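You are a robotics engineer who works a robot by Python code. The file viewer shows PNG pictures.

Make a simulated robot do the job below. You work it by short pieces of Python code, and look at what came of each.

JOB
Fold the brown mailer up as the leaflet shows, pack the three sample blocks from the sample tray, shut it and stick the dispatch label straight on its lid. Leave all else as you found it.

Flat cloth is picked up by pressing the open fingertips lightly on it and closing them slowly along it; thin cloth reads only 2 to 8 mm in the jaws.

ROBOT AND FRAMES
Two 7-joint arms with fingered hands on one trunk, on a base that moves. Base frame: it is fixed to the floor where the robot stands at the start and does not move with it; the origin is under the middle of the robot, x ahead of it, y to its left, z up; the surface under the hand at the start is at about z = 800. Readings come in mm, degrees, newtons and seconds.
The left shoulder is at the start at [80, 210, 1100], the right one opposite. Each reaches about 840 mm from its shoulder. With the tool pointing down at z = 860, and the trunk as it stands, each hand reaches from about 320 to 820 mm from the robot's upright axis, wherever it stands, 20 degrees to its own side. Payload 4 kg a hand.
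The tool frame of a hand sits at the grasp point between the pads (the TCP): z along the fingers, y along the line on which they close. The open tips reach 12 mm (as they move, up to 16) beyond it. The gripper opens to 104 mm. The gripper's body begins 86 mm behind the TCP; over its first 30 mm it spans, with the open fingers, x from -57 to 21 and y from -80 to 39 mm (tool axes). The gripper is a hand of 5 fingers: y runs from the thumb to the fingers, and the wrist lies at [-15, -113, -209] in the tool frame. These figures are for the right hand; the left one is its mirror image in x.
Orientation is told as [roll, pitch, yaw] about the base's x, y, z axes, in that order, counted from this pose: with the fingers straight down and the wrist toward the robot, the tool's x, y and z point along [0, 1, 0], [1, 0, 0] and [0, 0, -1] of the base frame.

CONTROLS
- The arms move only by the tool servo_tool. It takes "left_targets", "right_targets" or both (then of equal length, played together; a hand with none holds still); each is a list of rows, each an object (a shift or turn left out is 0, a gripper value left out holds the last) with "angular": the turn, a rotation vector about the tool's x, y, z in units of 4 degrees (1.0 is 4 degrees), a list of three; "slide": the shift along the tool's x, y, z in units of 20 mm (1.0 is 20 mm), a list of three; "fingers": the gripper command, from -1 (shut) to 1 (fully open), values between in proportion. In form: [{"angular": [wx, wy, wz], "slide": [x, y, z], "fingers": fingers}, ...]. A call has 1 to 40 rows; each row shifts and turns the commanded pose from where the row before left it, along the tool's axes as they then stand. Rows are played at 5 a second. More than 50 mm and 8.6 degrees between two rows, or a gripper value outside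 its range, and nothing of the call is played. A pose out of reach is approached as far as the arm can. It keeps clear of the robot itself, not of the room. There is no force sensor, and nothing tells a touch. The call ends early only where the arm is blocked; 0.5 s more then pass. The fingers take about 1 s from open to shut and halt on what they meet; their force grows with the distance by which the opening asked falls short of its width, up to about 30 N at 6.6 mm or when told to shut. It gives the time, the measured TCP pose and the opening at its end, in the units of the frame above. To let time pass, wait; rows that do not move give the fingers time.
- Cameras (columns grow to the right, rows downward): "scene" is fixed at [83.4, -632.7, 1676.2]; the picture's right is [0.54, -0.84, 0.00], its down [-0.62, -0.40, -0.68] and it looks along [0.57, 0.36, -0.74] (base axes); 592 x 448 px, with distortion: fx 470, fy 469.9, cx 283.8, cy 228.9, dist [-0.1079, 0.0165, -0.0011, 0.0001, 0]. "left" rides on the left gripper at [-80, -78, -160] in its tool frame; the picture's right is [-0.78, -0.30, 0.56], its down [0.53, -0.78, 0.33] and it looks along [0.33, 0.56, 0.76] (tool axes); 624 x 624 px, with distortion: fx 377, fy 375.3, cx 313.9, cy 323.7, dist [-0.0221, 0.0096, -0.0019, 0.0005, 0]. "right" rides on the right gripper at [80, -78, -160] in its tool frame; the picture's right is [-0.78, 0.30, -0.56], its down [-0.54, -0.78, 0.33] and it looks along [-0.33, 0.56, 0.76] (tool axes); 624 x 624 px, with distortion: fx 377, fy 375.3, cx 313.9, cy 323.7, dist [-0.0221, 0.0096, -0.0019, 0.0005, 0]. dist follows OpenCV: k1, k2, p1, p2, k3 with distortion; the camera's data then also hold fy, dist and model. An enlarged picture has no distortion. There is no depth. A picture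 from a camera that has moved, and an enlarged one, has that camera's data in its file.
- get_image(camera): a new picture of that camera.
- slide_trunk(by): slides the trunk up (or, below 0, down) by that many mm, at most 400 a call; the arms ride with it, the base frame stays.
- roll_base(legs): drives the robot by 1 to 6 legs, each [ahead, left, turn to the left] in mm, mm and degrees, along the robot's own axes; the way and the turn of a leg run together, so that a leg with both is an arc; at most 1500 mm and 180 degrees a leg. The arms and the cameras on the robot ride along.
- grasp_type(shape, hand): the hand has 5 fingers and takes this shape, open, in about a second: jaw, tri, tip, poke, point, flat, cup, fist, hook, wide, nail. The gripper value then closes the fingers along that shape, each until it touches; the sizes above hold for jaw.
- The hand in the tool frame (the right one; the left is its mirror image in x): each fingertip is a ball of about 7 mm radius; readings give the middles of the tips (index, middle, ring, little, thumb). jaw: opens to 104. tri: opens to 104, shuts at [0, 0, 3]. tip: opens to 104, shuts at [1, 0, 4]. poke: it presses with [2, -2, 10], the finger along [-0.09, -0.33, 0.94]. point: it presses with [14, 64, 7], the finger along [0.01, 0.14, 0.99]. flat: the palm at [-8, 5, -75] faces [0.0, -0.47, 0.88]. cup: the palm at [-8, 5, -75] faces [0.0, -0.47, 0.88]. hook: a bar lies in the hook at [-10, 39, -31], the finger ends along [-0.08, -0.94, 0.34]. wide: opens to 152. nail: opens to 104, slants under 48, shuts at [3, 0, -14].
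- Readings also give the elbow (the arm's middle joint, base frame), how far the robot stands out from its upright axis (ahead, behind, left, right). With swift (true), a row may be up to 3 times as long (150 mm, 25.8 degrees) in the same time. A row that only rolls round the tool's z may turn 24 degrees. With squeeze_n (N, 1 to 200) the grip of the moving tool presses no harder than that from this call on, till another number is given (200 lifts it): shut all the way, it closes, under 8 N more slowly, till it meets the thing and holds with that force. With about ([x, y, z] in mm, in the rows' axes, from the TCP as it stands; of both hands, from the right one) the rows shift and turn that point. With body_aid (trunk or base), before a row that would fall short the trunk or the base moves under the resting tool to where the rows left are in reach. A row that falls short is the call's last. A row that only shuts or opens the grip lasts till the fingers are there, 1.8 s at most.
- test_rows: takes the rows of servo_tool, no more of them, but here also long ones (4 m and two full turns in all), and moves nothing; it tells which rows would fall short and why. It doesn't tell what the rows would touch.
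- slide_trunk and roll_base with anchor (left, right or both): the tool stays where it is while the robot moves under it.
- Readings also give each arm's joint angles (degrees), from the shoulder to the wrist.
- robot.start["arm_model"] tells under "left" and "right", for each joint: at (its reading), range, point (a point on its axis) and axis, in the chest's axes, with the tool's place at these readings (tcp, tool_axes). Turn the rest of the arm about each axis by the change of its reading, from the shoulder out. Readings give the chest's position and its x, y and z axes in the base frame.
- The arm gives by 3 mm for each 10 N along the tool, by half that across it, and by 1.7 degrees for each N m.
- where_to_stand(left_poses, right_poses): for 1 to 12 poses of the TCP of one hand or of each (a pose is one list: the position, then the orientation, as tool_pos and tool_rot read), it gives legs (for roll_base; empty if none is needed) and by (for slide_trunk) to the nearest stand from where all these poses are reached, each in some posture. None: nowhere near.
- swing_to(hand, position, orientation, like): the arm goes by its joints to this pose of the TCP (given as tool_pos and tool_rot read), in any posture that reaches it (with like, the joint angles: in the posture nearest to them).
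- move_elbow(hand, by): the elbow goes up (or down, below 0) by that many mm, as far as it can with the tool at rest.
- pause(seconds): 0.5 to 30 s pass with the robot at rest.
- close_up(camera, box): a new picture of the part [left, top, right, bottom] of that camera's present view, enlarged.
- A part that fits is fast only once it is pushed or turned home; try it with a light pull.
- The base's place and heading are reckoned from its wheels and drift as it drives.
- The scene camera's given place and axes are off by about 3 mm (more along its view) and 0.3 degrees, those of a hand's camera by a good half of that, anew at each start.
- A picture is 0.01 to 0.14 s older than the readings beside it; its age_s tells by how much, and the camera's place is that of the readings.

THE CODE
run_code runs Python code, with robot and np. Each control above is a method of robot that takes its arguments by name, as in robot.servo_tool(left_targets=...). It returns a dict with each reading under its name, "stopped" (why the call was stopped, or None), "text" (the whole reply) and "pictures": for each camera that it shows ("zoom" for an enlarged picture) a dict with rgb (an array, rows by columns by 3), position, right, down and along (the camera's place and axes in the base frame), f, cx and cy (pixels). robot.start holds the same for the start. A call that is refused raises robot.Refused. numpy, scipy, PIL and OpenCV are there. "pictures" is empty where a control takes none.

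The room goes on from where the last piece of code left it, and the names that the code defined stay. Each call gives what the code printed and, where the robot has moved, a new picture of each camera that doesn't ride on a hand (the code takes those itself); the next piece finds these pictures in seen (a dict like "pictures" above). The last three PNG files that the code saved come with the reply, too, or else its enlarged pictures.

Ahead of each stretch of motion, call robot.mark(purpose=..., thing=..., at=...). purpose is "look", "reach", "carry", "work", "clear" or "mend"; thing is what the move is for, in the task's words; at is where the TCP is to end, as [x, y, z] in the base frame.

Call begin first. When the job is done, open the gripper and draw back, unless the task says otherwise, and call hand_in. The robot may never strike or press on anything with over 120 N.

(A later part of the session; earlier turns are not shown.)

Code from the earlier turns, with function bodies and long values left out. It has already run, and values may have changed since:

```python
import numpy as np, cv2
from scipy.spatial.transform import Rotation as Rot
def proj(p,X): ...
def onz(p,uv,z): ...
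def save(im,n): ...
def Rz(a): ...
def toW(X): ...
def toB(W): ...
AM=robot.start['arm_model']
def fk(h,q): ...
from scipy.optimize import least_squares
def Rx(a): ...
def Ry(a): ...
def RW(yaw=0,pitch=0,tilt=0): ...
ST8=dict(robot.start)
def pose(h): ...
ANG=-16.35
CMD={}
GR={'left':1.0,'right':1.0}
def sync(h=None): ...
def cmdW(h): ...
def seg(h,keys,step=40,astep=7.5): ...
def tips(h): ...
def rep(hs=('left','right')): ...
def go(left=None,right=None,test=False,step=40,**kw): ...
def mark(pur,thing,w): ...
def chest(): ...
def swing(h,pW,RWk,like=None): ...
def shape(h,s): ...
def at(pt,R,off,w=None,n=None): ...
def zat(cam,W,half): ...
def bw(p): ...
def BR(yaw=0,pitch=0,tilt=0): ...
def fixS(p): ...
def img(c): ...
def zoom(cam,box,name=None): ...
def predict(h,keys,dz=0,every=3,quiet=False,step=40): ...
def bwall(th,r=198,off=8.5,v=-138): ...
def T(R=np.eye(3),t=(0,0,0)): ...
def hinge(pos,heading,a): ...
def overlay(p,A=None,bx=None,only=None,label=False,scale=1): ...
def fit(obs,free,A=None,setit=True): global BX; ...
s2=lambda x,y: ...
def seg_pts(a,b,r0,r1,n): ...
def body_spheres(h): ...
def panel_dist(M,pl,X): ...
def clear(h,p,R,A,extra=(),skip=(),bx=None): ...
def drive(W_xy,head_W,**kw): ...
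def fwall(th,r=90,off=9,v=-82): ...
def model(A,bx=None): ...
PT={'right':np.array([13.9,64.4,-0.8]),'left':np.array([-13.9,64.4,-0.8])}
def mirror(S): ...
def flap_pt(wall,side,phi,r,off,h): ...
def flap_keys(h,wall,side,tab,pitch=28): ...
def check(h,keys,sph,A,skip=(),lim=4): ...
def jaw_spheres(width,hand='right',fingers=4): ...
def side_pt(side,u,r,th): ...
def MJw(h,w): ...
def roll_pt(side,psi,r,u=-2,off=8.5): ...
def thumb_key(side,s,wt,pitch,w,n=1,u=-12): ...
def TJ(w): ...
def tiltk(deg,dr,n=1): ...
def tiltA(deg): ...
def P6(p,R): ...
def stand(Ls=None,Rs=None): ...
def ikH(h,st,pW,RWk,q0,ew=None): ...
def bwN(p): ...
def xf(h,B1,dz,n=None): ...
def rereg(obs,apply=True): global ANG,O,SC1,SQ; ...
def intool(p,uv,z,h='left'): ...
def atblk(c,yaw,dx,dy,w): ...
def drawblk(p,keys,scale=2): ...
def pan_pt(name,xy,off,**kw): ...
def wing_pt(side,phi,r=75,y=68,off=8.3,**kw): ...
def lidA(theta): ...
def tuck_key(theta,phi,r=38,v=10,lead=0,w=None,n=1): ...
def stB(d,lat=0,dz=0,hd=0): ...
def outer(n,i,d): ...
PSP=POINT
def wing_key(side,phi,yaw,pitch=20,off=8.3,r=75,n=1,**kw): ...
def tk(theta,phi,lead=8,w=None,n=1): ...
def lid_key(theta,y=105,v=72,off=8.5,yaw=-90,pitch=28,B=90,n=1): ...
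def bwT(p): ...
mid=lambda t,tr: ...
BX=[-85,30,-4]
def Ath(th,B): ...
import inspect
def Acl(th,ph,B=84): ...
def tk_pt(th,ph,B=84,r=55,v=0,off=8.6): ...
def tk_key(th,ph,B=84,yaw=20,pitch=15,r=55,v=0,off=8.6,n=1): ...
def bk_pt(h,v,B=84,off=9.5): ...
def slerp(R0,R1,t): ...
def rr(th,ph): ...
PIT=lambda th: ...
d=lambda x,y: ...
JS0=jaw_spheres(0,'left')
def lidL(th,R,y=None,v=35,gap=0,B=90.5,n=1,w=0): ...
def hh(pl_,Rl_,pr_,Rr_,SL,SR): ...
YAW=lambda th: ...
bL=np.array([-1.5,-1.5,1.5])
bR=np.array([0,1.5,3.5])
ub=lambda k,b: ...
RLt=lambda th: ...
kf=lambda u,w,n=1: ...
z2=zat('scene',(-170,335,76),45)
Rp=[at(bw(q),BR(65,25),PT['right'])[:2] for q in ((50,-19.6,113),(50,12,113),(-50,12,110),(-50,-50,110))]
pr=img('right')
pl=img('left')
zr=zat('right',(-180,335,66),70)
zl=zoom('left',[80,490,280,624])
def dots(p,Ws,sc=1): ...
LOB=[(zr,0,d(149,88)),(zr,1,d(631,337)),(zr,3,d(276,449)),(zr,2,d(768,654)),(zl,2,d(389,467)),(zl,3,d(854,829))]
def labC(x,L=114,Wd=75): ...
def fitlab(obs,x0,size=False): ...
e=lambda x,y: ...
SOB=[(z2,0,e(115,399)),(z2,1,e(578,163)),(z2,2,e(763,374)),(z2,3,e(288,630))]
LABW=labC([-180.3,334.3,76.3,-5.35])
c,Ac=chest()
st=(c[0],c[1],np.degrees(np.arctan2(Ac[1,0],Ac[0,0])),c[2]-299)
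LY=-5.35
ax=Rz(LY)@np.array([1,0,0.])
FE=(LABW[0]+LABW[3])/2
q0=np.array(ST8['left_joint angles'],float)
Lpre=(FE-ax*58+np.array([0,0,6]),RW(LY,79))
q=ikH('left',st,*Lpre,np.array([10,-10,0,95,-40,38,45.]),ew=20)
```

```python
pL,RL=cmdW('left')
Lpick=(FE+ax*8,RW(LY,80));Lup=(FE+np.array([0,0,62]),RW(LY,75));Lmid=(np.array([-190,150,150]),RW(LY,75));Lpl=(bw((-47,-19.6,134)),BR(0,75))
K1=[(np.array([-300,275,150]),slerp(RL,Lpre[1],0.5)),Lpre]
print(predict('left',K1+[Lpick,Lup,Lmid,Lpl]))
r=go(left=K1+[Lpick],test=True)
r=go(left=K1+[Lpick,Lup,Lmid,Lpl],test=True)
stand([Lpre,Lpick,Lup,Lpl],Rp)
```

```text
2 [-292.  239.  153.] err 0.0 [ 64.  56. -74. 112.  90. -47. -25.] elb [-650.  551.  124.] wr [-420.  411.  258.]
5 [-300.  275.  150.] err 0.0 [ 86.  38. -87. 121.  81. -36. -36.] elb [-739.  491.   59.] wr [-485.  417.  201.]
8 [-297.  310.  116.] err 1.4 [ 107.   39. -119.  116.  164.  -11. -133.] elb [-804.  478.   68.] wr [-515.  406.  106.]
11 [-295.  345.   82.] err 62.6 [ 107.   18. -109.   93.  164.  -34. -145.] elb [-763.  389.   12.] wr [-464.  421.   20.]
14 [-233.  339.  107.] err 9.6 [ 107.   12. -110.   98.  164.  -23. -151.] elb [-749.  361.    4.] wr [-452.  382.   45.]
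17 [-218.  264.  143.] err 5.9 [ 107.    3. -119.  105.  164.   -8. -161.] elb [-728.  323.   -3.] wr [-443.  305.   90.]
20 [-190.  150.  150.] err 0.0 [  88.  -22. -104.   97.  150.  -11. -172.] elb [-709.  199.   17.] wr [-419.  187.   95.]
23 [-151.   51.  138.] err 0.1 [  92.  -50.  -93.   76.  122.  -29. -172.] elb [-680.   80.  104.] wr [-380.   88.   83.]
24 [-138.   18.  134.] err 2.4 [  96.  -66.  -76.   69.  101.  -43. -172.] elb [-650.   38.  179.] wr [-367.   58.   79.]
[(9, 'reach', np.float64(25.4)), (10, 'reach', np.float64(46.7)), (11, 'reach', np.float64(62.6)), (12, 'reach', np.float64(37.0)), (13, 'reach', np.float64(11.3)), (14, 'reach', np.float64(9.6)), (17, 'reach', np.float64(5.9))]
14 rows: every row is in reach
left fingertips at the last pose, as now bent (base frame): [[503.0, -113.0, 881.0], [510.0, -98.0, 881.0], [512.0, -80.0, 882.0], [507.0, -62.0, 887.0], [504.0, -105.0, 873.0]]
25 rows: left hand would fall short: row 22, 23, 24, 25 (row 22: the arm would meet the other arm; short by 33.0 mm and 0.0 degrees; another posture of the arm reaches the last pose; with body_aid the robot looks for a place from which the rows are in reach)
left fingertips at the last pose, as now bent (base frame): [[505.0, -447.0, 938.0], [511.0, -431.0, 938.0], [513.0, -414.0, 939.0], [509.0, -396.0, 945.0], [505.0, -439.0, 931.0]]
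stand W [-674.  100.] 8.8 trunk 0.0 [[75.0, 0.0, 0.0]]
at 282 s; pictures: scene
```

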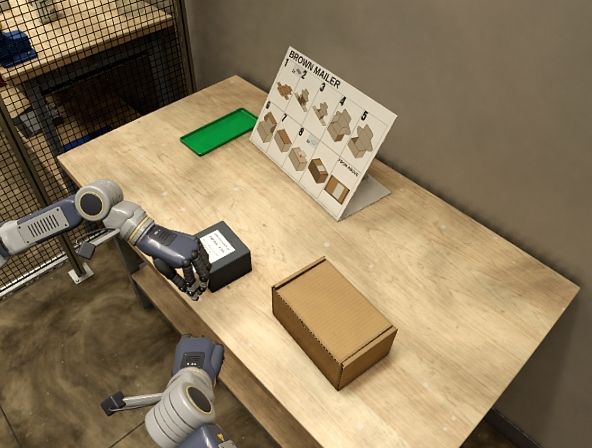

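```python
RP=BR(62,25)
Rwait=at(bw((10,-150,160)),RP,PT['right'])[:2]
pR,RR=cmdW('right')
KRw=[at(np.array([-260,10,160]),slerp(RR,RP,0.4),PT['right'])[:2],Rwait]
nL=len(seg('left',K1+[Lpick,Lup,Lmid,Lpl]));nR=len(seg('right',KRw))
Rfar=at(bw((48,-19.6,113)),RP,PT['right'])[:2]
r=go(left=K1+[Lpick,Lup,Lmid,Lpl],right=KRw+[Rwait+(None,nL-nR),Rfar,at(bw((48,10,113)),RP,PT['right'])[:2]],test=True)
print(predict('right',KRw+[Rfar]))
check('right',KRw,PSP['right'],Acl(-2,91,90.5),lim=25)
print(hh(Lpl[0],Lpl[1],Rfar[0],Rfar[1],JS0,PSP['right']),hh(Lpl[0],Lpl[1],Rwait[0],Rwait[1],JS0,PSP['right']))
DL=seg('left',K1);DR=seg('right',KRw)
print([hh(a[0],a[1],b[0],b[1],JS0,PSP['right'])[0] for a,b in zip(DL,DR)])
```

```text
30 rows: every row is in reach
left fingertips at the last pose, as now bent (base frame): [[505.0, -447.0, 938.0], [511.0, -431.0, 938.0], [513.0, -414.0, 939.0], [509.0, -396.0, 945.0], [505.0, -439.0, 931.0]]
right fingertips at the last pose, as now bent (base frame): [[603.0, -445.0, 915.0], [553.0, -521.0, 938.0], [560.0, -534.0, 941.0], [565.0, -545.0, 945.0], [570.0, -468.0, 926.0]]
2 [-318.    9.  123.] err 0.0 [ 76.  78. -83. 126.  79. -53.   6.] elb [-544. -383.  231.] wr [-403. -126.  300.]
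5 [-257.  -69.  140.] err 0.0 [ 82.  73. -75. 110.  99. -58. -24.] elb [-573. -383.  204.] wr [-345. -216.  306.]
8 [-171. -131.  135.] err 0.0 [ 74.  70. -69.  84. 109. -64. -47.] elb [-536. -367.  190.] wr [-262. -291.  287.]
11 [-101. -141.  120.] err 0.0 [ 62.  71. -65.  63. 113. -66. -60.] elb [-484. -340.  191.] wr [-194. -309.  262.]
14 [-64. -47.  85.] err 0.0 [ 50.  69. -68.  60. 109. -54. -57.] elb [-441. -300.  181.] wr [-156. -215.  227.]
[]
(57, [-6.0, 7.0, 4.0], [18.0, 20.0, -34.0]) (121, [-6.0, 7.0, 4.0], [14.0, 64.0, -1.0])
[80, 110, 148, 189, 231, 269, 309, 349, 390, 432, 474]
at 284 s; pictures: scene
```

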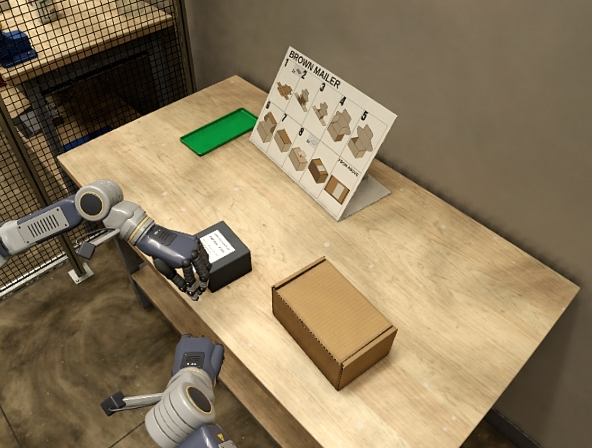

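```python
mark('reach','dispatch label',Lpre[0])
shape('left','tri')
K1=[(np.array([-300,275,150]),slerp(RL,Lpre[1],0.5),60),(Lpre[0]-bL,Lpre[1],36)]
r=go(left=K1,test=True);assert 'every row is in reach' in r['text']
go(left=K1)
pl=img('left');zr=zat('right',(-250,340,76),110)
save(dots(pl,LABW,1.4),'a.png');save(dots(zr,LABW,1.4),'b.png');print(ST8['left_fingertips'])
```

```text
left tri 98.3 [[-8.8, 53.8, 4.0], [8.8, 55.8, 4.6], [24.6, -8.1, -54.0], [36.3, -8.5, -58.0], [-0.3, -56.1, 2.4]]
12 rows: left hand would fall short: row 9, 10, 11, 12 (row 9: joint 1 at its end (1 is at the shoulder); short by 5.0 mm and 2.0 degrees; another posture of the arm reaches the last pose; with body_aid the robot looks for a place from which the rows are in reach)
left fingertips at the last pose, as now bent (base frame): [[452.0, -95.0, 936.0], [459.0, -79.0, 937.0], [400.0, -39.0, 885.0], [400.0, -27.0, 885.0], [433.0, -78.0, 825.0]]
Traceback (most recent call last):
  File "code196", line 5, in <module>
    r=go(left=K1,test=True);assert 'every row is in reach' in r['text']
                                   ^^^^^^^^^^^^^^^^^^^^^^^^^^^^^^^^^^^^
AssertionError
at 285 s; pictures: scene
```

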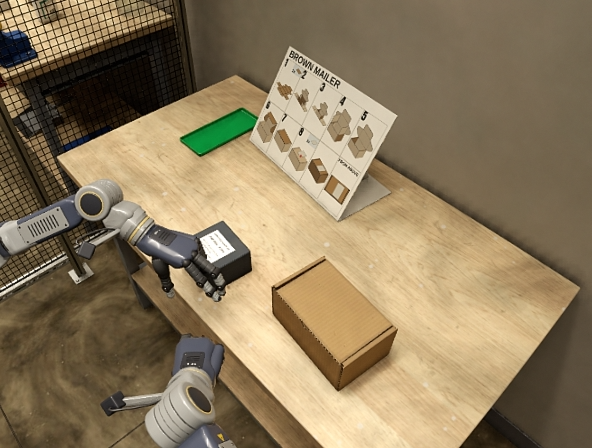

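```python
q0=np.array(ST8['left_joint angles'],float)
def jp(q,show=False):
    out=[];P0=Ac@fk('left',q0)[0]+c;P1=Ac@fk('left',q)[0]+c;dd=(P1-P0)/np.linalg.norm(P1-P0)
    for t in np.linspace(0,1,21):
        P,Rr,pts,_=fk('left',q0+(q-q0)*t);P=Ac@P+c;Rr=Ac@Rr
        sp=[(P+Rr@cc,r) for cc,r in list(body_spheres('left'))+jaw_spheres(100,'left')]
        over=[s[2]-r for s,r in sp if s[0]+r>-250]+[999]
        s_=np.clip((P-P0)@dd,0,np.linalg.norm(P1-P0))
        out.append((np.linalg.norm(P-P0-s_*dd),min(over)))
    out=np.array(out);print('     max dev %.0f  lowest over table %.0f'%(out[:,0].max(),out[:,1].min()))
CAND=[]
for p,pit in (((-295,345,82),79),((-280,345,110),79),((-270,345,150),79),((-250,345,170),79),((-280,345,150),70)):
    for qq in ([10,-10,0,95,-40,38,45.],[35,-5,-30,95,-30,38,45.]):
        q=ikH('left',st,np.array(p,float),RW(LY,pit),np.array(qq),ew=15);jp(q);CAND.append((np.array(p,float),RW(LY,pit),q))
```

```text
[-295.  345.   82.] err 0.0 [ 11. -17.   1. 102. -39.  40.  44.] elb [-800.  273.   14.] wr [-520.  381.   11.] d 347
     max dev 205  lowest over table 90
   [-295.  345.   82.] err 0.0 [ 33. -17. -15. 102. -49.  44.  51.] elb [-786.  242.   16.] wr [-520.  381.   11.] d 347
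     max dev 207  lowest over table 93
   [-280.  345.  110.] err 0.0 [  9. -13.   1. 105. -42.  34.  49.] elb [-787.  281.    9.] wr [-505.  381.   39.] d 333
     max dev 195  lowest over table 96
   [-280.  345.  110.] err 0.0 [ 34. -14. -18. 105. -52.  38.  55.] elb [-774.  251.   10.] wr [-505.  381.   39.] d 333
     max dev 184  lowest over table 96
   [-270.  345.  150.] err 0.0 [  6. -10.   3. 110. -52.  27.  60.] elb [-771.  290.    4.] wr [-495.  381.   79.] d 310
     max dev 183  lowest over table 136
   [-270.  345.  150.] err 0.0 [ 34. -11. -20. 110. -60.  31.  65.] elb [-762.  264.    5.] wr [-495.  381.   79.] d 310
     max dev 156  lowest over table 134
   [-250.  345.  170.] err 0.0 [  7.  -5.   1. 110. -60.  24.  68.] elb [-746.  297.   -1.] wr [-475.  381.   99.] d 310
     max dev 169  lowest over table 133
   [-250.  345.  170.] err 0.0 [ 35.  -5. -24. 110. -64.  26.  71.] elb [-741.  284.   -1.] wr [-475.  381.   99.] d 310
     max dev 130  lowest over table 130
   [-280.  345.  150.] err 0.0 [  8. -11.   4. 118. -87.  24.  95.] elb [-776.  286.    6.] wr [-513.  382.  115.] d 272
     max dev 194  lowest over table 161
   [-280.  345.  150.] err 0.0 [ 38. -12. -22. 118. -91.  30.  95.] elb [-763.  255.    7.] wr [-513.  382.  115.] d 272
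     max dev 168  lowest over table 139
at 285 s; pictures: none, as the robot has not moved
```

```python
p,R,q=CAND[4]
swing('left',p,R,like=q)
K1=[(np.array([-286,345,112]),RW(LY,79),60),(Lpre[0]-bL,Lpre[1],36)]
r=go(left=K1+[Lpick],test=True);assert 'every row is in reach' in r['text']
go(left=K1)
pl=img('left');zr=zat('right',(-250,340,76),110)
save(dots(pl,LABW,1.4),'a.png');save(dots(zr,LABW,1.4),'b.png');print(ST8['left_fingertips'])
```

```text
Traceback (most recent call last):
  File "code198", line 3, in <module>
    swing('left',p,R,like=q)
    ~~~~~^^^^^^^^^^^^^^^^^^^
  File "code17", line 4, in swing
    r=upd(robot.swing_to(hand=h,position=toB(pW).tolist(),orientation=R2rpy(Rz(ANG)@RWk).tolist(),**kw))
          ~~~~~~~~~~~~~~^^^^^^^^^^^^^^^^^^^^^^^^^^^^^^^^^^^^^^^^^^^^^^^^^^^^^^^^^^^^^^^^^^^^^^^^^^^^^^^
Refused: it found no way there; nothing moved
at 285 s; pictures: scene
```

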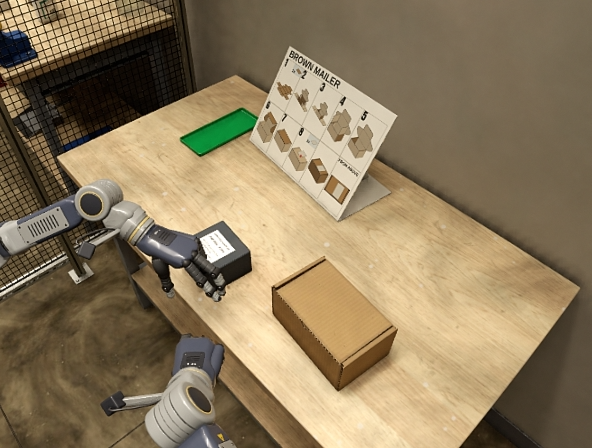

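```python
def ikE(h,pW,RWk,q0_,elb,wt=0.03):
    p=Ac.T@(np.array(pW,float)-c);R=Ac.T@RWk
    lo,hi=np.array(AM[h]['range']).T;q0_=np.clip(q0_,lo+.5,hi-.5)
    def f(q):
        P,Rr,pts,_=fk(h,q)
        return np.r_[P-p,Rot.from_matrix(Rr@R.T).as_rotvec()*300,(q-q0_)*0.003,((Ac@pts[3]+c)[1]-elb)*wt]
    s=least_squares(f,q0_,bounds=(lo,hi),max_nfev=300);pts=fk(h,s.x)[2]@Ac.T+c
    print('  ',np.round(pW),'err %.1f'%np.linalg.norm(s.fun[:6]),s.x.round(),'elb',pts[3].round(),'sh',pts[1].round())
    return s.x
CAND=[]
for p,pit in (((-280,345,120),79),((-250,345,160),79)):
    for ev in (340,380,420,460):
        for qq in ([-40,-20,40,100,-20,38,25.],[80,20,-85,100,-20,38,25.]):
            q=ikE('left',np.array(p,float),RW(LY,pit),np.array(qq),ev);jp(q);CAND.append((np.array(p,float),RW(LY,pit),q))
```

```text
[-280.  345.  120.] err 0.0 [-32. -17.  34. 107. -20.  27.  32.] elb [-800.  340.   13.] sh [-703.  310.  296.]
     max dev 190  lowest over table 80
   [-280.  345.  120.] err 0.2 [ 107.   34. -127.  107.   41.   31.  -16.] elb [-794.  461.   53.] sh [-703.  310.  296.]
     max dev 89  lowest over table 73
   [-280.  345.  120.] err 0.0 [-50. -21.  45. 107.   1.  25.  15.] elb [-804.  380.   22.] sh [-703.  310.  296.]
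     max dev 191  lowest over table 65
   [-280.  345.  120.] err 0.1 [ 107.   34. -127.  107.   41.   31.  -16.] elb [-794.  461.   53.] sh [-703.  310.  296.]
     max dev 89  lowest over table 73
   [-280.  345.  120.] err 0.0 [-63. -27.  51. 107.  22.  27.  -2.] elb [-803.  420.   35.] sh [-703.  310.  296.]
     max dev 198  lowest over table 49
   [-280.  345.  120.] err 0.1 [ 107.   34. -127.  107.   41.   31.  -16.] elb [-794.  461.   53.] sh [-703.  310.  296.]
     max dev 89  lowest over table 73
   [-280.  345.  120.] err 0.0 [-73. -33.  53. 107.  40.  31. -16.] elb [-795.  460.   52.] sh [-703.  310.  296.]
     max dev 205  lowest over table 66
   [-280.  345.  120.] err 0.0 [ 107.   34. -127.  107.   41.   31.  -16.] elb [-794.  462.   53.] sh [-703.  310.  296.]
     max dev 89  lowest over table 73
   [-250.  345.  160.] err 0.0 [-51. -10.  53. 109. -35.  19.  48.] elb [-760.  340.    3.] sh [-703.  310.  296.]
     max dev 217  lowest over table 104
   [-250.  345.  160.] err 0.0 [-50.  -9.  53. 109. -36.  19.  49.] elb [-760.  338.    2.] sh [-703.  310.  296.]
     max dev 217  lowest over table 105
   [-250.  345.  160.] err 0.0 [-69. -16.  65. 109.  -7.  16.  24.] elb [-765.  380.   10.] sh [-703.  310.  296.]
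     max dev 215  lowest over table 82
   [-250.  345.  160.] err 0.0 [-68. -16.  65. 109.  -8.  16.  25.] elb [-765.  379.   10.] sh [-703.  310.  296.]
     max dev 215  lowest over table 83
   [-250.  345.  160.] err 0.0 [-78. -23.  68. 109.  24.  17.  -2.] elb [-766.  419.   23.] sh [-703.  310.  296.]
     max dev 218  lowest over table 57
   [-250.  345.  160.] err 0.0 [-78. -23.  68. 109.  24.  17.  -2.] elb [-766.  419.   23.] sh [-703.  310.  296.]
     max dev 218  lowest over table 57
   [-250.  345.  160.] err 0.0 [-84. -31.  68. 109.  48.  22. -22.] elb [-761.  459.   42.] sh [-703.  310.  296.]
     max dev 223  lowest over table 82
   [-250.  345.  160.] err 0.0 [-84. -31.  68. 109.  48.  22. -22.] elb [-761.  459.   42.] sh [-703.  310.  296.]
     max dev 223  lowest over table 82
at 285 s; pictures: none, as the robot has not moved
```

```python
def RLab(yaw,pitch,psi): return RW(yaw,pitch)@Rot.from_rotvec([0,np.radians(-psi),0]).as_matrix()
print(RLab(0,80,30)[:,2].round(2))
for psi in (20,30,40):
    print('== psi',psi)
    Kk=[(np.array([-300,300,140]),slerp(RL,RLab(LY,79,psi),0.55),60),(FE+ax*8-RLab(LY,79,psi)[:,2]*60*np.array([1,1,0.3]),RLab(LY,79,psi),36),(FE+ax*8,RLab(LY,80,psi)),(FE+np.array([0,0,62]),RLab(LY,75,psi)),(np.array([-190,150,150]),RLab(LY,75,psi)),(bw((-47,-19.6,134)),RLab(BX[2],75,psi))]
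    print(predict('left',Kk,every=3))
    r=go(left=Kk[:4],test=True)
```

```text
[ 0.85 -0.5  -0.15]
== psi 20
2 [-292.  252.  148.] err 0.0 [ 65.  52. -72. 107.  99. -52. -36.] elb [-656.  541.  108.] wr [-409.  437.  243.]
5 [-300.  300.  140.] err 0.0 [ 85.  30. -76. 110. 102. -51. -57.] elb [-731.  456.   34.] wr [-465.  469.  173.]
8 [-289.  339.  104.] err 0.1 [104.   2. -77. 100. 104. -65. -84.] elb [-721.  307.   -4.] wr [-483.  474.   71.]
11 [-256.  352.   78.] err 0.1 [  93.    3.  -74.   86.  128.  -57. -109.] elb [-722.  317.   -4.] wr [-456.  456.    1.]
14 [-237.  340.  138.] err 0.0 [ 86.  14. -78.  98. 128. -37. -98.] elb [-726.  380.    4.] wr [-442.  445.   78.]
17 [-209.  226.  145.] err 0.1 [  59.   10.  -72.  100.  134.  -19. -113.] elb [-701.  362.   -0.] wr [-414.  331.   85.]
20 [-177.  117.  146.] err 0.2 [  -9.   13.  -18.   91.  164.  -10. -153.] elb [-654.  317.   -1.] wr [-382.  223.   86.]
23 [-138.   18.  134.] err 0.0 [ -52.   26.   23.   72.  164.  -16. -168.] elb [-621.  226.   19.] wr [-343.  124.   74.]
[]
15 rows: every row is in reach
left fingertips at the last pose, as now bent (base frame): [[504.0, -118.0, 994.0], [516.0, -105.0, 993.0], [469.0, -49.0, 944.0], [473.0, -38.0, 943.0], [481.0, -99.0, 884.0]]
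== psi 30
2 [-294.  261.  146.] err 0.0 [ 67.  48. -71. 105. 103. -54. -42.] elb [-667.  528.   90.] wr [-410.  453.  227.]
5 [-294.  318.  125.] err 0.0 [ 84.  23. -70. 101. 111. -59. -70.] elb [-725.  422.   18.] wr [-455.  495.  128.]
8 [-277.  373.   79.] err 0.0 [  82.   12.  -62.   81.  132.  -67. -101.] elb [-720.  362.    0.] wr [-457.  509.    1.]
11 [-233.  339.  107.] err 0.0 [  70.   17.  -62.   84.  137.  -53. -102.] elb [-703.  392.    6.] wr [-415.  475.   34.]
14 [-218.  264.  143.] err 0.0 [ 63.  16. -67.  94. 132. -35. -98.] elb [-695.  388.    5.] wr [-404.  399.   78.]
17 [-190.  150.  150.] err 0.0 [  30.   17.  -53.   92.  146.  -19. -119.] elb [-652.  371.    5.] wr [-375.  286.   85.]
20 [-151.   51.  138.] err 0.1 [ -14.   22.  -19.   77.  164.  -17. -147.] elb [-604.  309.   12.] wr [-336.  187.   73.]
21 [-138.   18.  134.] err 0.1 [ -27.   26.   -7.   70.  164.  -19. -151.] elb [-592.  278.   18.] wr [-323.  154.   69.]
[]
13 rows: every row is in reach
left fingertips at the last pose, as now bent (base frame): [[502.0, -117.0, 994.0], [517.0, -107.0, 992.0], [478.0, -45.0, 942.0], [484.0, -35.0, 940.0], [481.0, -100.0, 884.0]]
== psi 40
2 [-294.  261.  146.] err 0.0 [ 65.  48. -69. 102. 107. -58. -45.] elb [-659.  526.   90.] wr [-398.  461.  225.]
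5 [-293.  320.  125.] err 0.0 [ 76.  28. -65.  94. 118. -64. -71.] elb [-708.  444.   26.] wr [-432.  514.  124.]
8 [-270.  381.   79.] err 0.0 [ 68.  22. -54.  70. 139. -74. -99.] elb [-695.  411.   13.] wr [-426.  543.   -4.]
11 [-233.  339.  107.] err 0.0 [ 61.  23. -55.  75. 140. -62. -98.] elb [-679.  418.   16.] wr [-390.  501.   29.]
14 [-218.  264.  143.] err 0.0 [ 55.  21. -59.  87. 136. -46. -94.] elb [-673.  408.   13.] wr [-379.  426.   72.]
17 [-190.  150.  150.] err 0.0 [  31.   22.  -53.   86.  144.  -29. -108.] elb [-634.  389.   14.] wr [-350.  312.   79.]
20 [-151.   51.  138.] err 0.0 [  -0.   28.  -35.   72.  161.  -25. -131.] elb [-580.  341.   23.] wr [-311.  213.   67.]
21 [-138.   18.  134.] err 0.0 [ -10.   31.  -28.   65.  164.  -26. -137.] elb [-564.  316.   29.] wr [-298.  180.   63.]
[]
13 rows: every row is in reach
left fingertips at the last pose, as now bent (base frame): [[501.0, -116.0, 994.0], [517.0, -109.0, 992.0], [488.0, -44.0, 939.0], [496.0, -35.0, 937.0], [481.0, -100.0, 884.0]]
at 285 s; pictures: scene
```

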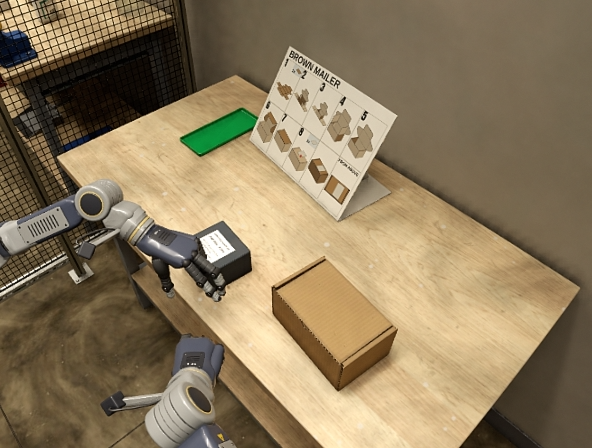

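```python
PSI=33;ay=Rz(LY)@np.array([0,1,0.])
Rpick=RLab(LY,80,PSI);Ppick=FE+ax*9+ay*8
hz=Rpick[:,2]*np.array([1,1,0]);hz/=np.linalg.norm(hz)
Ppre=Ppick-hz*48+np.array([0,0,2])
K1=[(np.array([-300,305,140]),slerp(RL,Rpick,0.55),65),(Ppre-bL,Rpick,34)]
r=go(left=K1+[(Ppick,Rpick)],test=True);assert 'every row is in reach' in r['text']
for p,R,g in seg('left',K1):
    print(p.round(),round(max((p+R@cc)[0]+r for cc,r in list(body_spheres('left'))+jaw_spheres(60,'left') if (p+R@cc)[2]-r<85) if any((p+R@cc)[2]-r<85 for cc,r in list(body_spheres('left'))+jaw_spheres(60,'left')) else -999),end=' | ')
mark('reach','dispatch label',Ppick)
go(left=K1)
pl=img('left');zr=zat('right',(-250,350,76),100)
save(dots(pl,LABW,1.4),'a.png');save(dots(zr,LABW,1.4),'b.png');print(ST8['left_fingertips'])
```

```text
11 rows: every row is in reach
left fingertips at the last pose, as now bent (base frame): [[509.0, -111.0, 933.0], [524.0, -101.0, 932.0], [493.0, -41.0, 876.0], [499.0, -31.0, 875.0], [497.0, -98.0, 821.0]]
[-288.  224.  152.] -999 | [-291.  244.  149.] -999 | [-294.  264.  146.] -999 | [-297.  285.  143.] -999 | [-300.  305.  140.] -999 | [-291.  323.  124.] -296 | [-282.  342.  108.] -284 | [-272.  360.   93.] -272 | [-263.  378.   77.] -260 | left W [-263.6  378.8   78.6] err [-0.3  0.5  1.8] [-0.  -0.3  0.3] grip 36.0 q [  72.   17.  -56.   74.  138.  -69. -104.] elb [-707.  389.    7.]
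   tips [[-261.9, 368.8, 104.0], [-251.2, 383.1, 100.6], [-292.0, 432.2, 77.6], [-290.3, 445.3, 75.9], [-264.8, 376.9, 53.5]]
[[-9.2, 25.5, 3.9], [8.9, 23.7, 3.9], [24.9, -6.5, -54.7], [36.4, -8.1, -61.3], [0.1, -24.9, 3.8]]
at 287 s; pictures: scene, a.png, b.png
```

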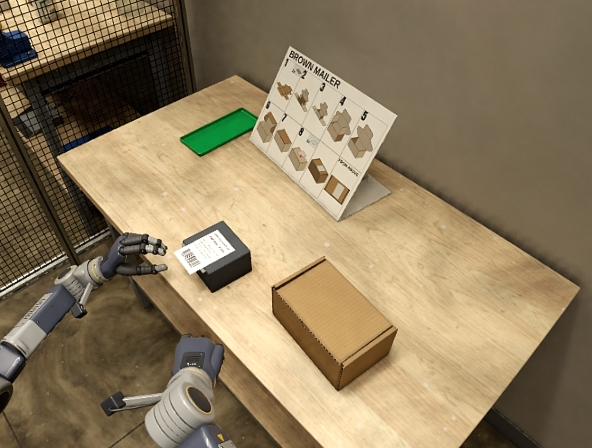

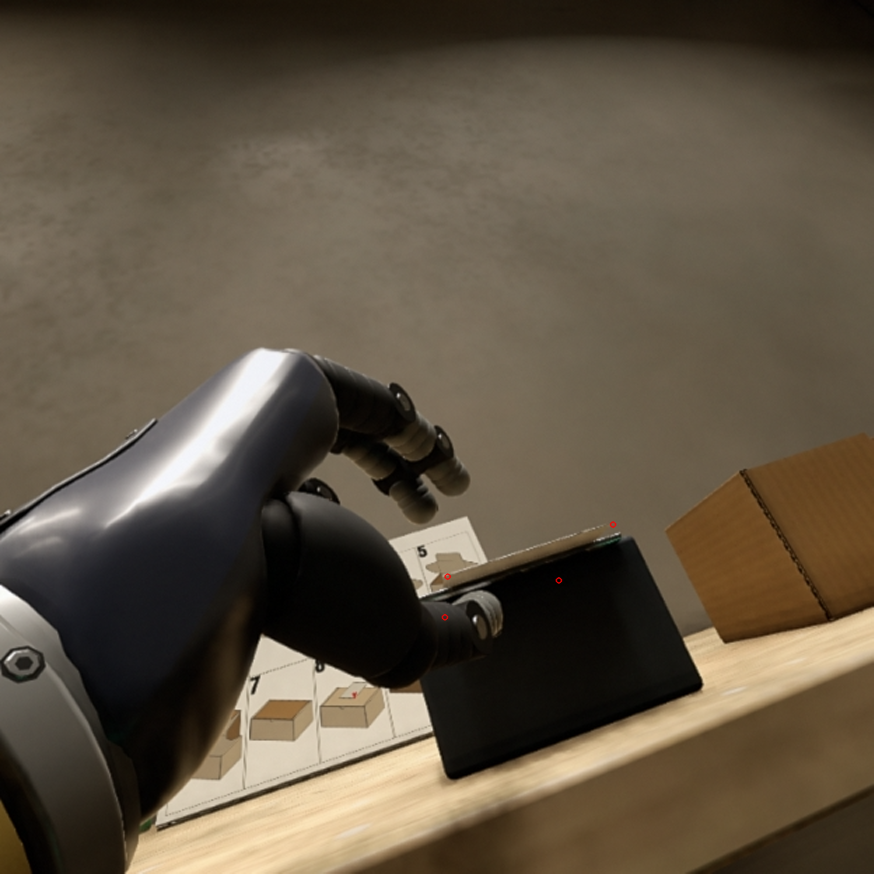

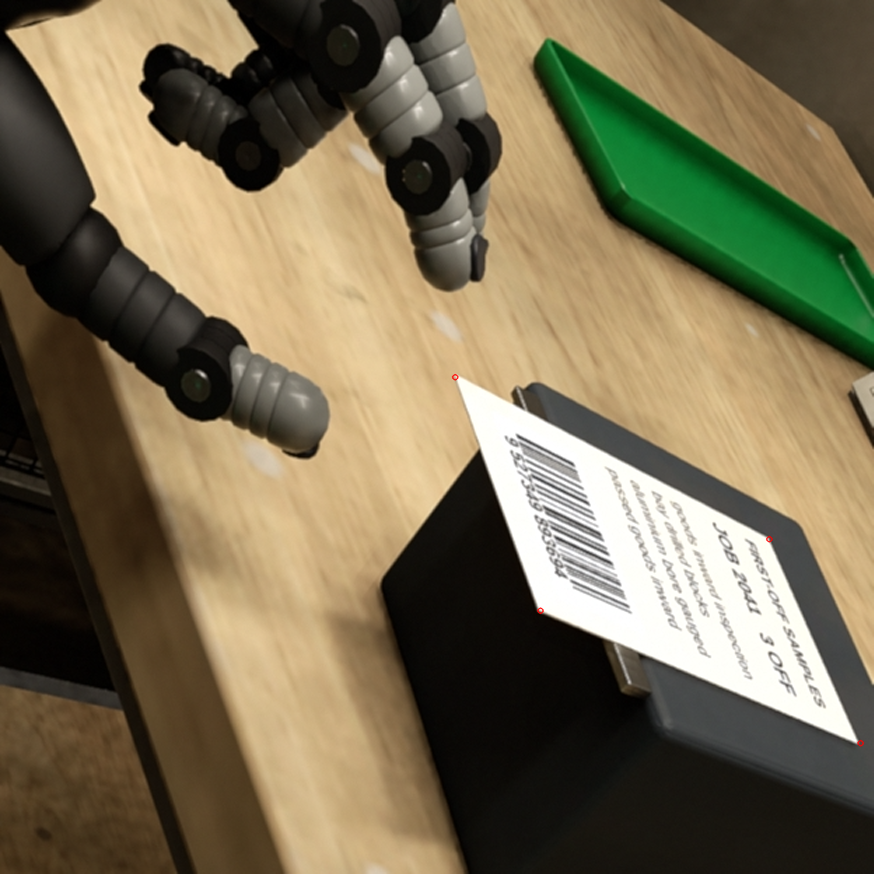

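```python
f14=lambda x,y:((x+.5)/1.4-.5,(y+.5)/1.4-.5)
lip=toW(onz(zr,f14(627,682),875))[0];print('lip along label',((lip-FE)@ax).round(1))
bL=np.array([-0.5,0.3,1.8])
Ppick=FE+ax*9+ay*8+np.array([0,0,0.6])
go(left=[(Ppick-bL,Rpick,20,2)])
zl=zat('left',Ppick,80);zr=zat('right',Ppick,50);zs=zat('scene',Ppick,25)
save(dots(zl,LABW),'a.png');save(dots(zr,LABW),'b.png');save(dots(zs,LABW),'c.png')
print([[round((t-FE)@a,1) for a in (ax,ay,np.array([0,0,1]))] for t in tips('left')])
```

```text
lip along label 23.5
left W [-228.   344.9   77.9] err [-1.1 -1.5  2.8] [ 0.  -0.  -0.1] grip 21.3 q [  62.   20.  -57.   72.  144.  -62. -110.] elb [-686.  399.   13.]
   tips [[-227.3, 334.8, 94.9], [-216.8, 349.0, 92.4], [-257.5, 399.5, 76.6], [-254.4, 413.6, 75.8], [-229.3, 343.8, 61.9]]
[[np.float64(10.1), np.float64(-3.9), np.float64(18.6)], [np.float64(19.3), np.float64(11.2), np.float64(16.1)], [np.float64(-26.0), np.float64(57.8), np.float64(0.3)], [np.float64(-24.2), np.float64(72.0), np.float64(-0.5)], [np.float64(7.3), np.float64(4.9), np.float64(-14.4)]]
at 289 s; pictures: scene, a.png, b.png, c.png
```

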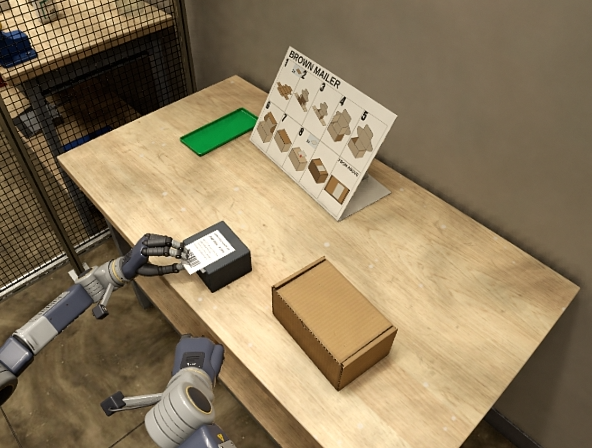

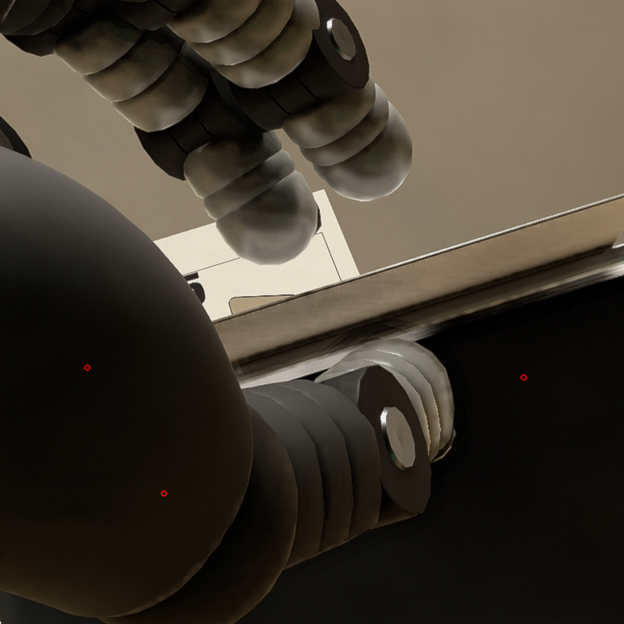

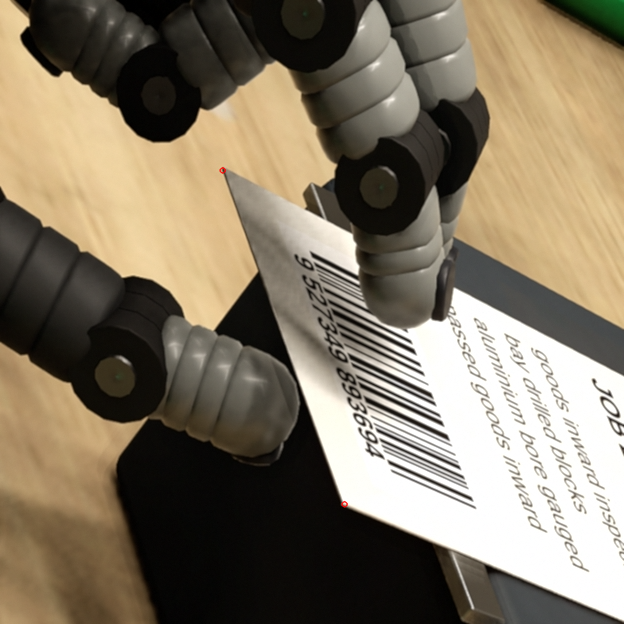

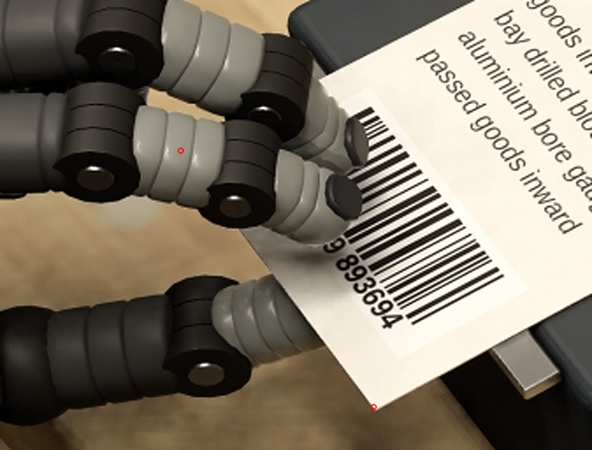

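```python
pc=cmdW('left')[0]+ax*2+np.array([0,0,-1.0])
go(left=[(pc,Rpick,12,1),(pc,Rpick,-5,1),(pc,Rpick,None,3)] if False else [(pc,Rpick,10,1),(pc,Rpick,0,1),(pc,Rpick,None,2)],squeeze_n=9)
print(GR['left'],ST8['left_fingertips'])
zl=zat('left',Ppick,110);zr=zat('right',Ppick+ax*35,70);zs=zat('scene',Ppick+ax*35,35)
save(dots(zl,LABW),'a.png');save(dots(zr,LABW),'b.png');save(dots(zs,LABW),'c.png')
print([[round((t-FE)@a,1) for a in (ax,ay,np.array([0,0,1]))] for t in tips('left')])
```

```text
left W [-226.2  344.5   76.7] err [-1.4 -1.8  2.6] [-0.  -0.2  0.1] grip 0.0 q [  62.   20.  -56.   71.  144.  -62. -110.] elb [-689.  401.   10.]
   tips [[-226.8, 334.9, 80.5], [-216.6, 349.1, 80.6], [-259.0, 401.9, 76.2], [-256.7, 413.9, 74.7], [-226.4, 343.0, 69.7]]
-1.0 [[-8.2, 3.8, 4.9], [9.2, 5.4, 4.0], [25.1, -6.9, -60.8], [36.1, -8.2, -66.2], [-0.6, -6.9, 1.8]]
[[np.float64(10.7), np.float64(-3.7), np.float64(4.2)], [np.float64(19.5), np.float64(11.4), np.float64(4.3)], [np.float64(-27.7), np.float64(60.0), np.float64(-0.1)], [np.float64(-26.5), np.float64(72.1), np.float64(-1.6)], [np.float64(10.3), np.float64(4.4), np.float64(-6.6)]]
at 290 s; pictures: scene, a.png, b.png, c.png
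```

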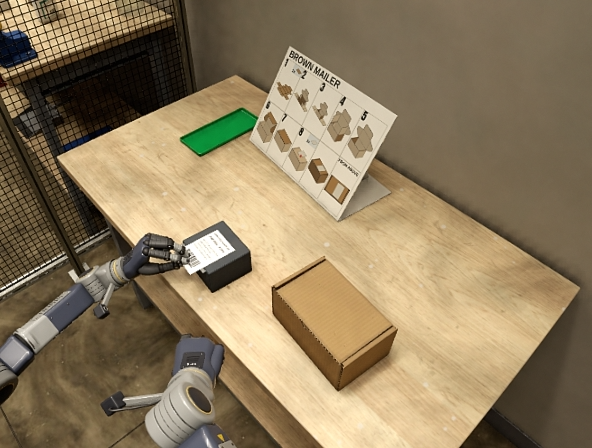

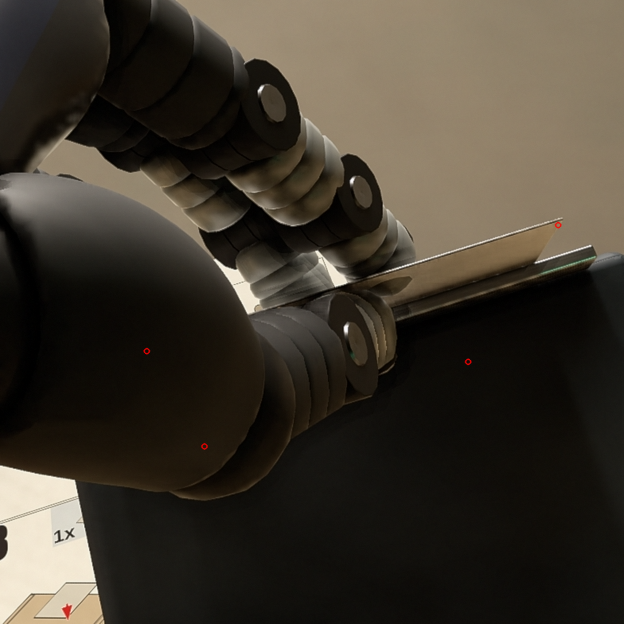

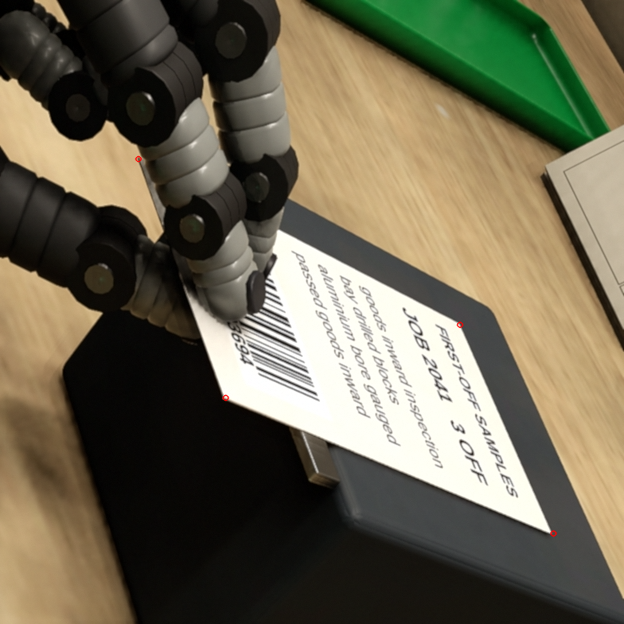

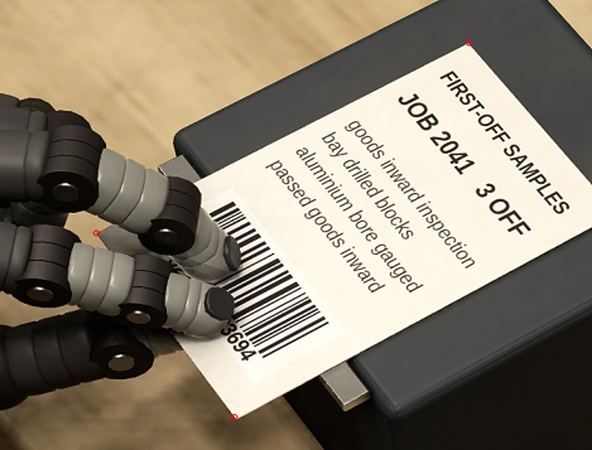

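```python
pc=cmdW('left')[0]
mark('carry','dispatch label',Lpl[0])
go(left=[(pc+np.array([0,0,7])+ax*0.3,Rpick,None,1),(pc+np.array([0,0,16])+ax*1,Rpick,None,1)])
print(ST8['left_fingertips'])
zl=zat('left',Ppick,110);zr=zat('right',Ppick+ax*35,70);zs=zat('scene',Ppick+ax*35,35)
save(dots(zl,LABW),'a.png');save(dots(zr,LABW),'b.png');save(dots(zs,LABW),'c.png')
```

```text
left W [-225.1  344.6   93.9] err [-1.2 -1.6  3.8] [ 0.  -0.1  0.2] grip 0.0 q [  62.   20.  -56.   74.  143.  -60. -108.] elb [-684.  405.   11.]
   tips [[-226.9, 335.1, 97.3], [-216.2, 348.4, 97.6], [-261.1, 403.8, 95.3], [-258.2, 417.1, 94.5], [-225.2, 343.1, 86.9]]
[[-8.9, 3.2, 4.0], [8.1, 5.1, 4.0], [24.5, -5.7, -64.6], [36.8, -6.2, -70.4], [-0.6, -6.9, 1.8]]
at 291 s; pictures: scene, a.png, b.png, c.png
```

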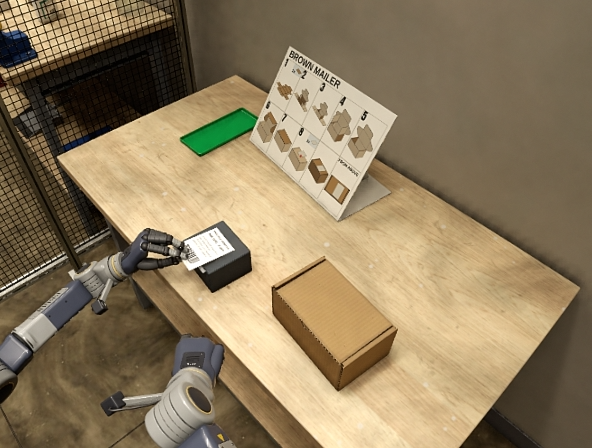

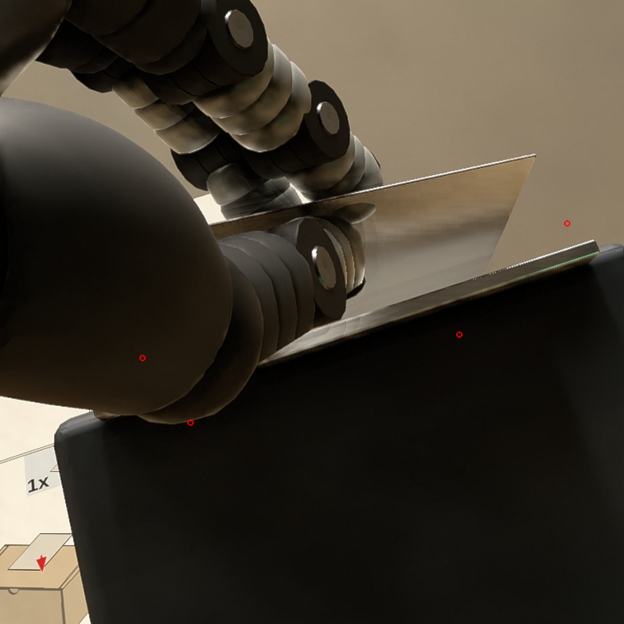

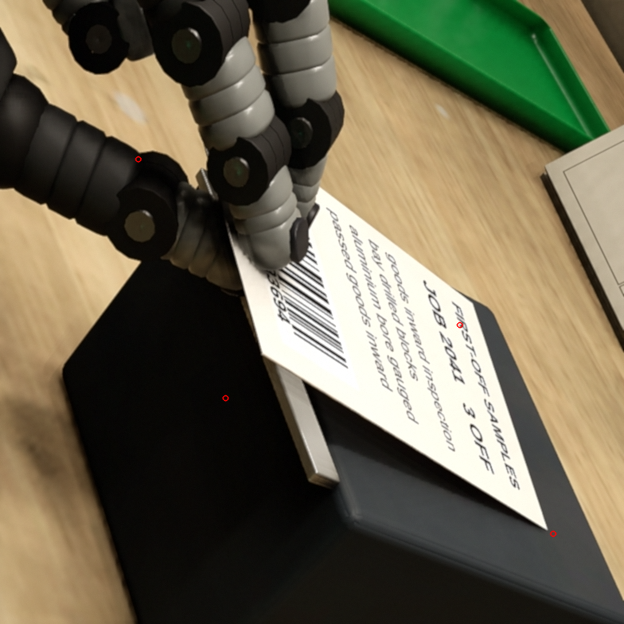

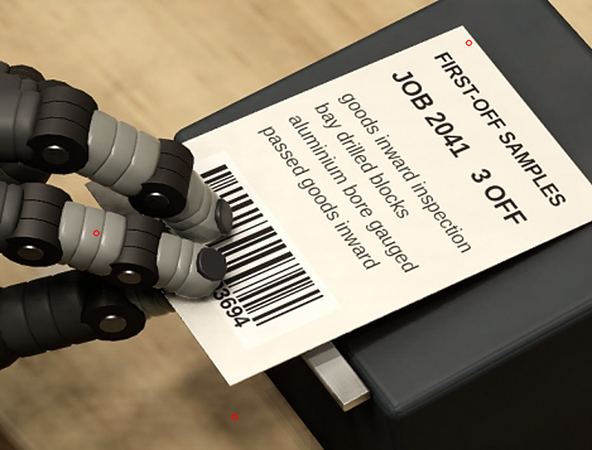

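```python
pc=cmdW('left')[0]
go(left=[(pc+np.array([0,-2,22]),Rpick,None,1),(pc+np.array([0,-12,55]),Rpick,None,1)])
print(ST8['left_fingertips'])
Pc=pose('left')[0]+ax*42+np.array([0,-8,-12])
zl=zat('left',Pc,130);zr=zat('right',Pc,80);zs=zat('scene',Pc,42)
save(cv2.resize(zl['rgb'],None,fx=1.5,fy=1.5,interpolation=cv2.INTER_CUBIC),'a.png');save(cv2.resize(zr['rgb'],None,fx=1.5,fy=1.5,interpolation=cv2.INTER_CUBIC),'b.png');save(cv2.resize(zs['rgb'],None,fx=1.5,fy=1.5,interpolation=cv2.INTER_CUBIC),'c.png')
```

```text
left W [-224.9  332.8  149.4] err [-1.  -1.4  4.3] [ 0.1 -0.  -0. ] grip 0.0 q [  63.   22.  -58.   85.  140.  -52. -100.] elb [-685.  410.   11.]
   tips [[-226.7, 323.3, 152.8], [-216.0, 336.6, 153.1], [-260.7, 392.1, 150.9], [-257.7, 405.4, 150.2], [-225.1, 331.3, 142.4]]
[[-8.9, 3.2, 4.0], [8.1, 5.1, 4.0], [24.5, -5.7, -64.6], [36.8, -6.2, -70.4], [-0.6, -6.9, 1.8]]
at 292 s; pictures: scene, a.png, b.png, c.png
```

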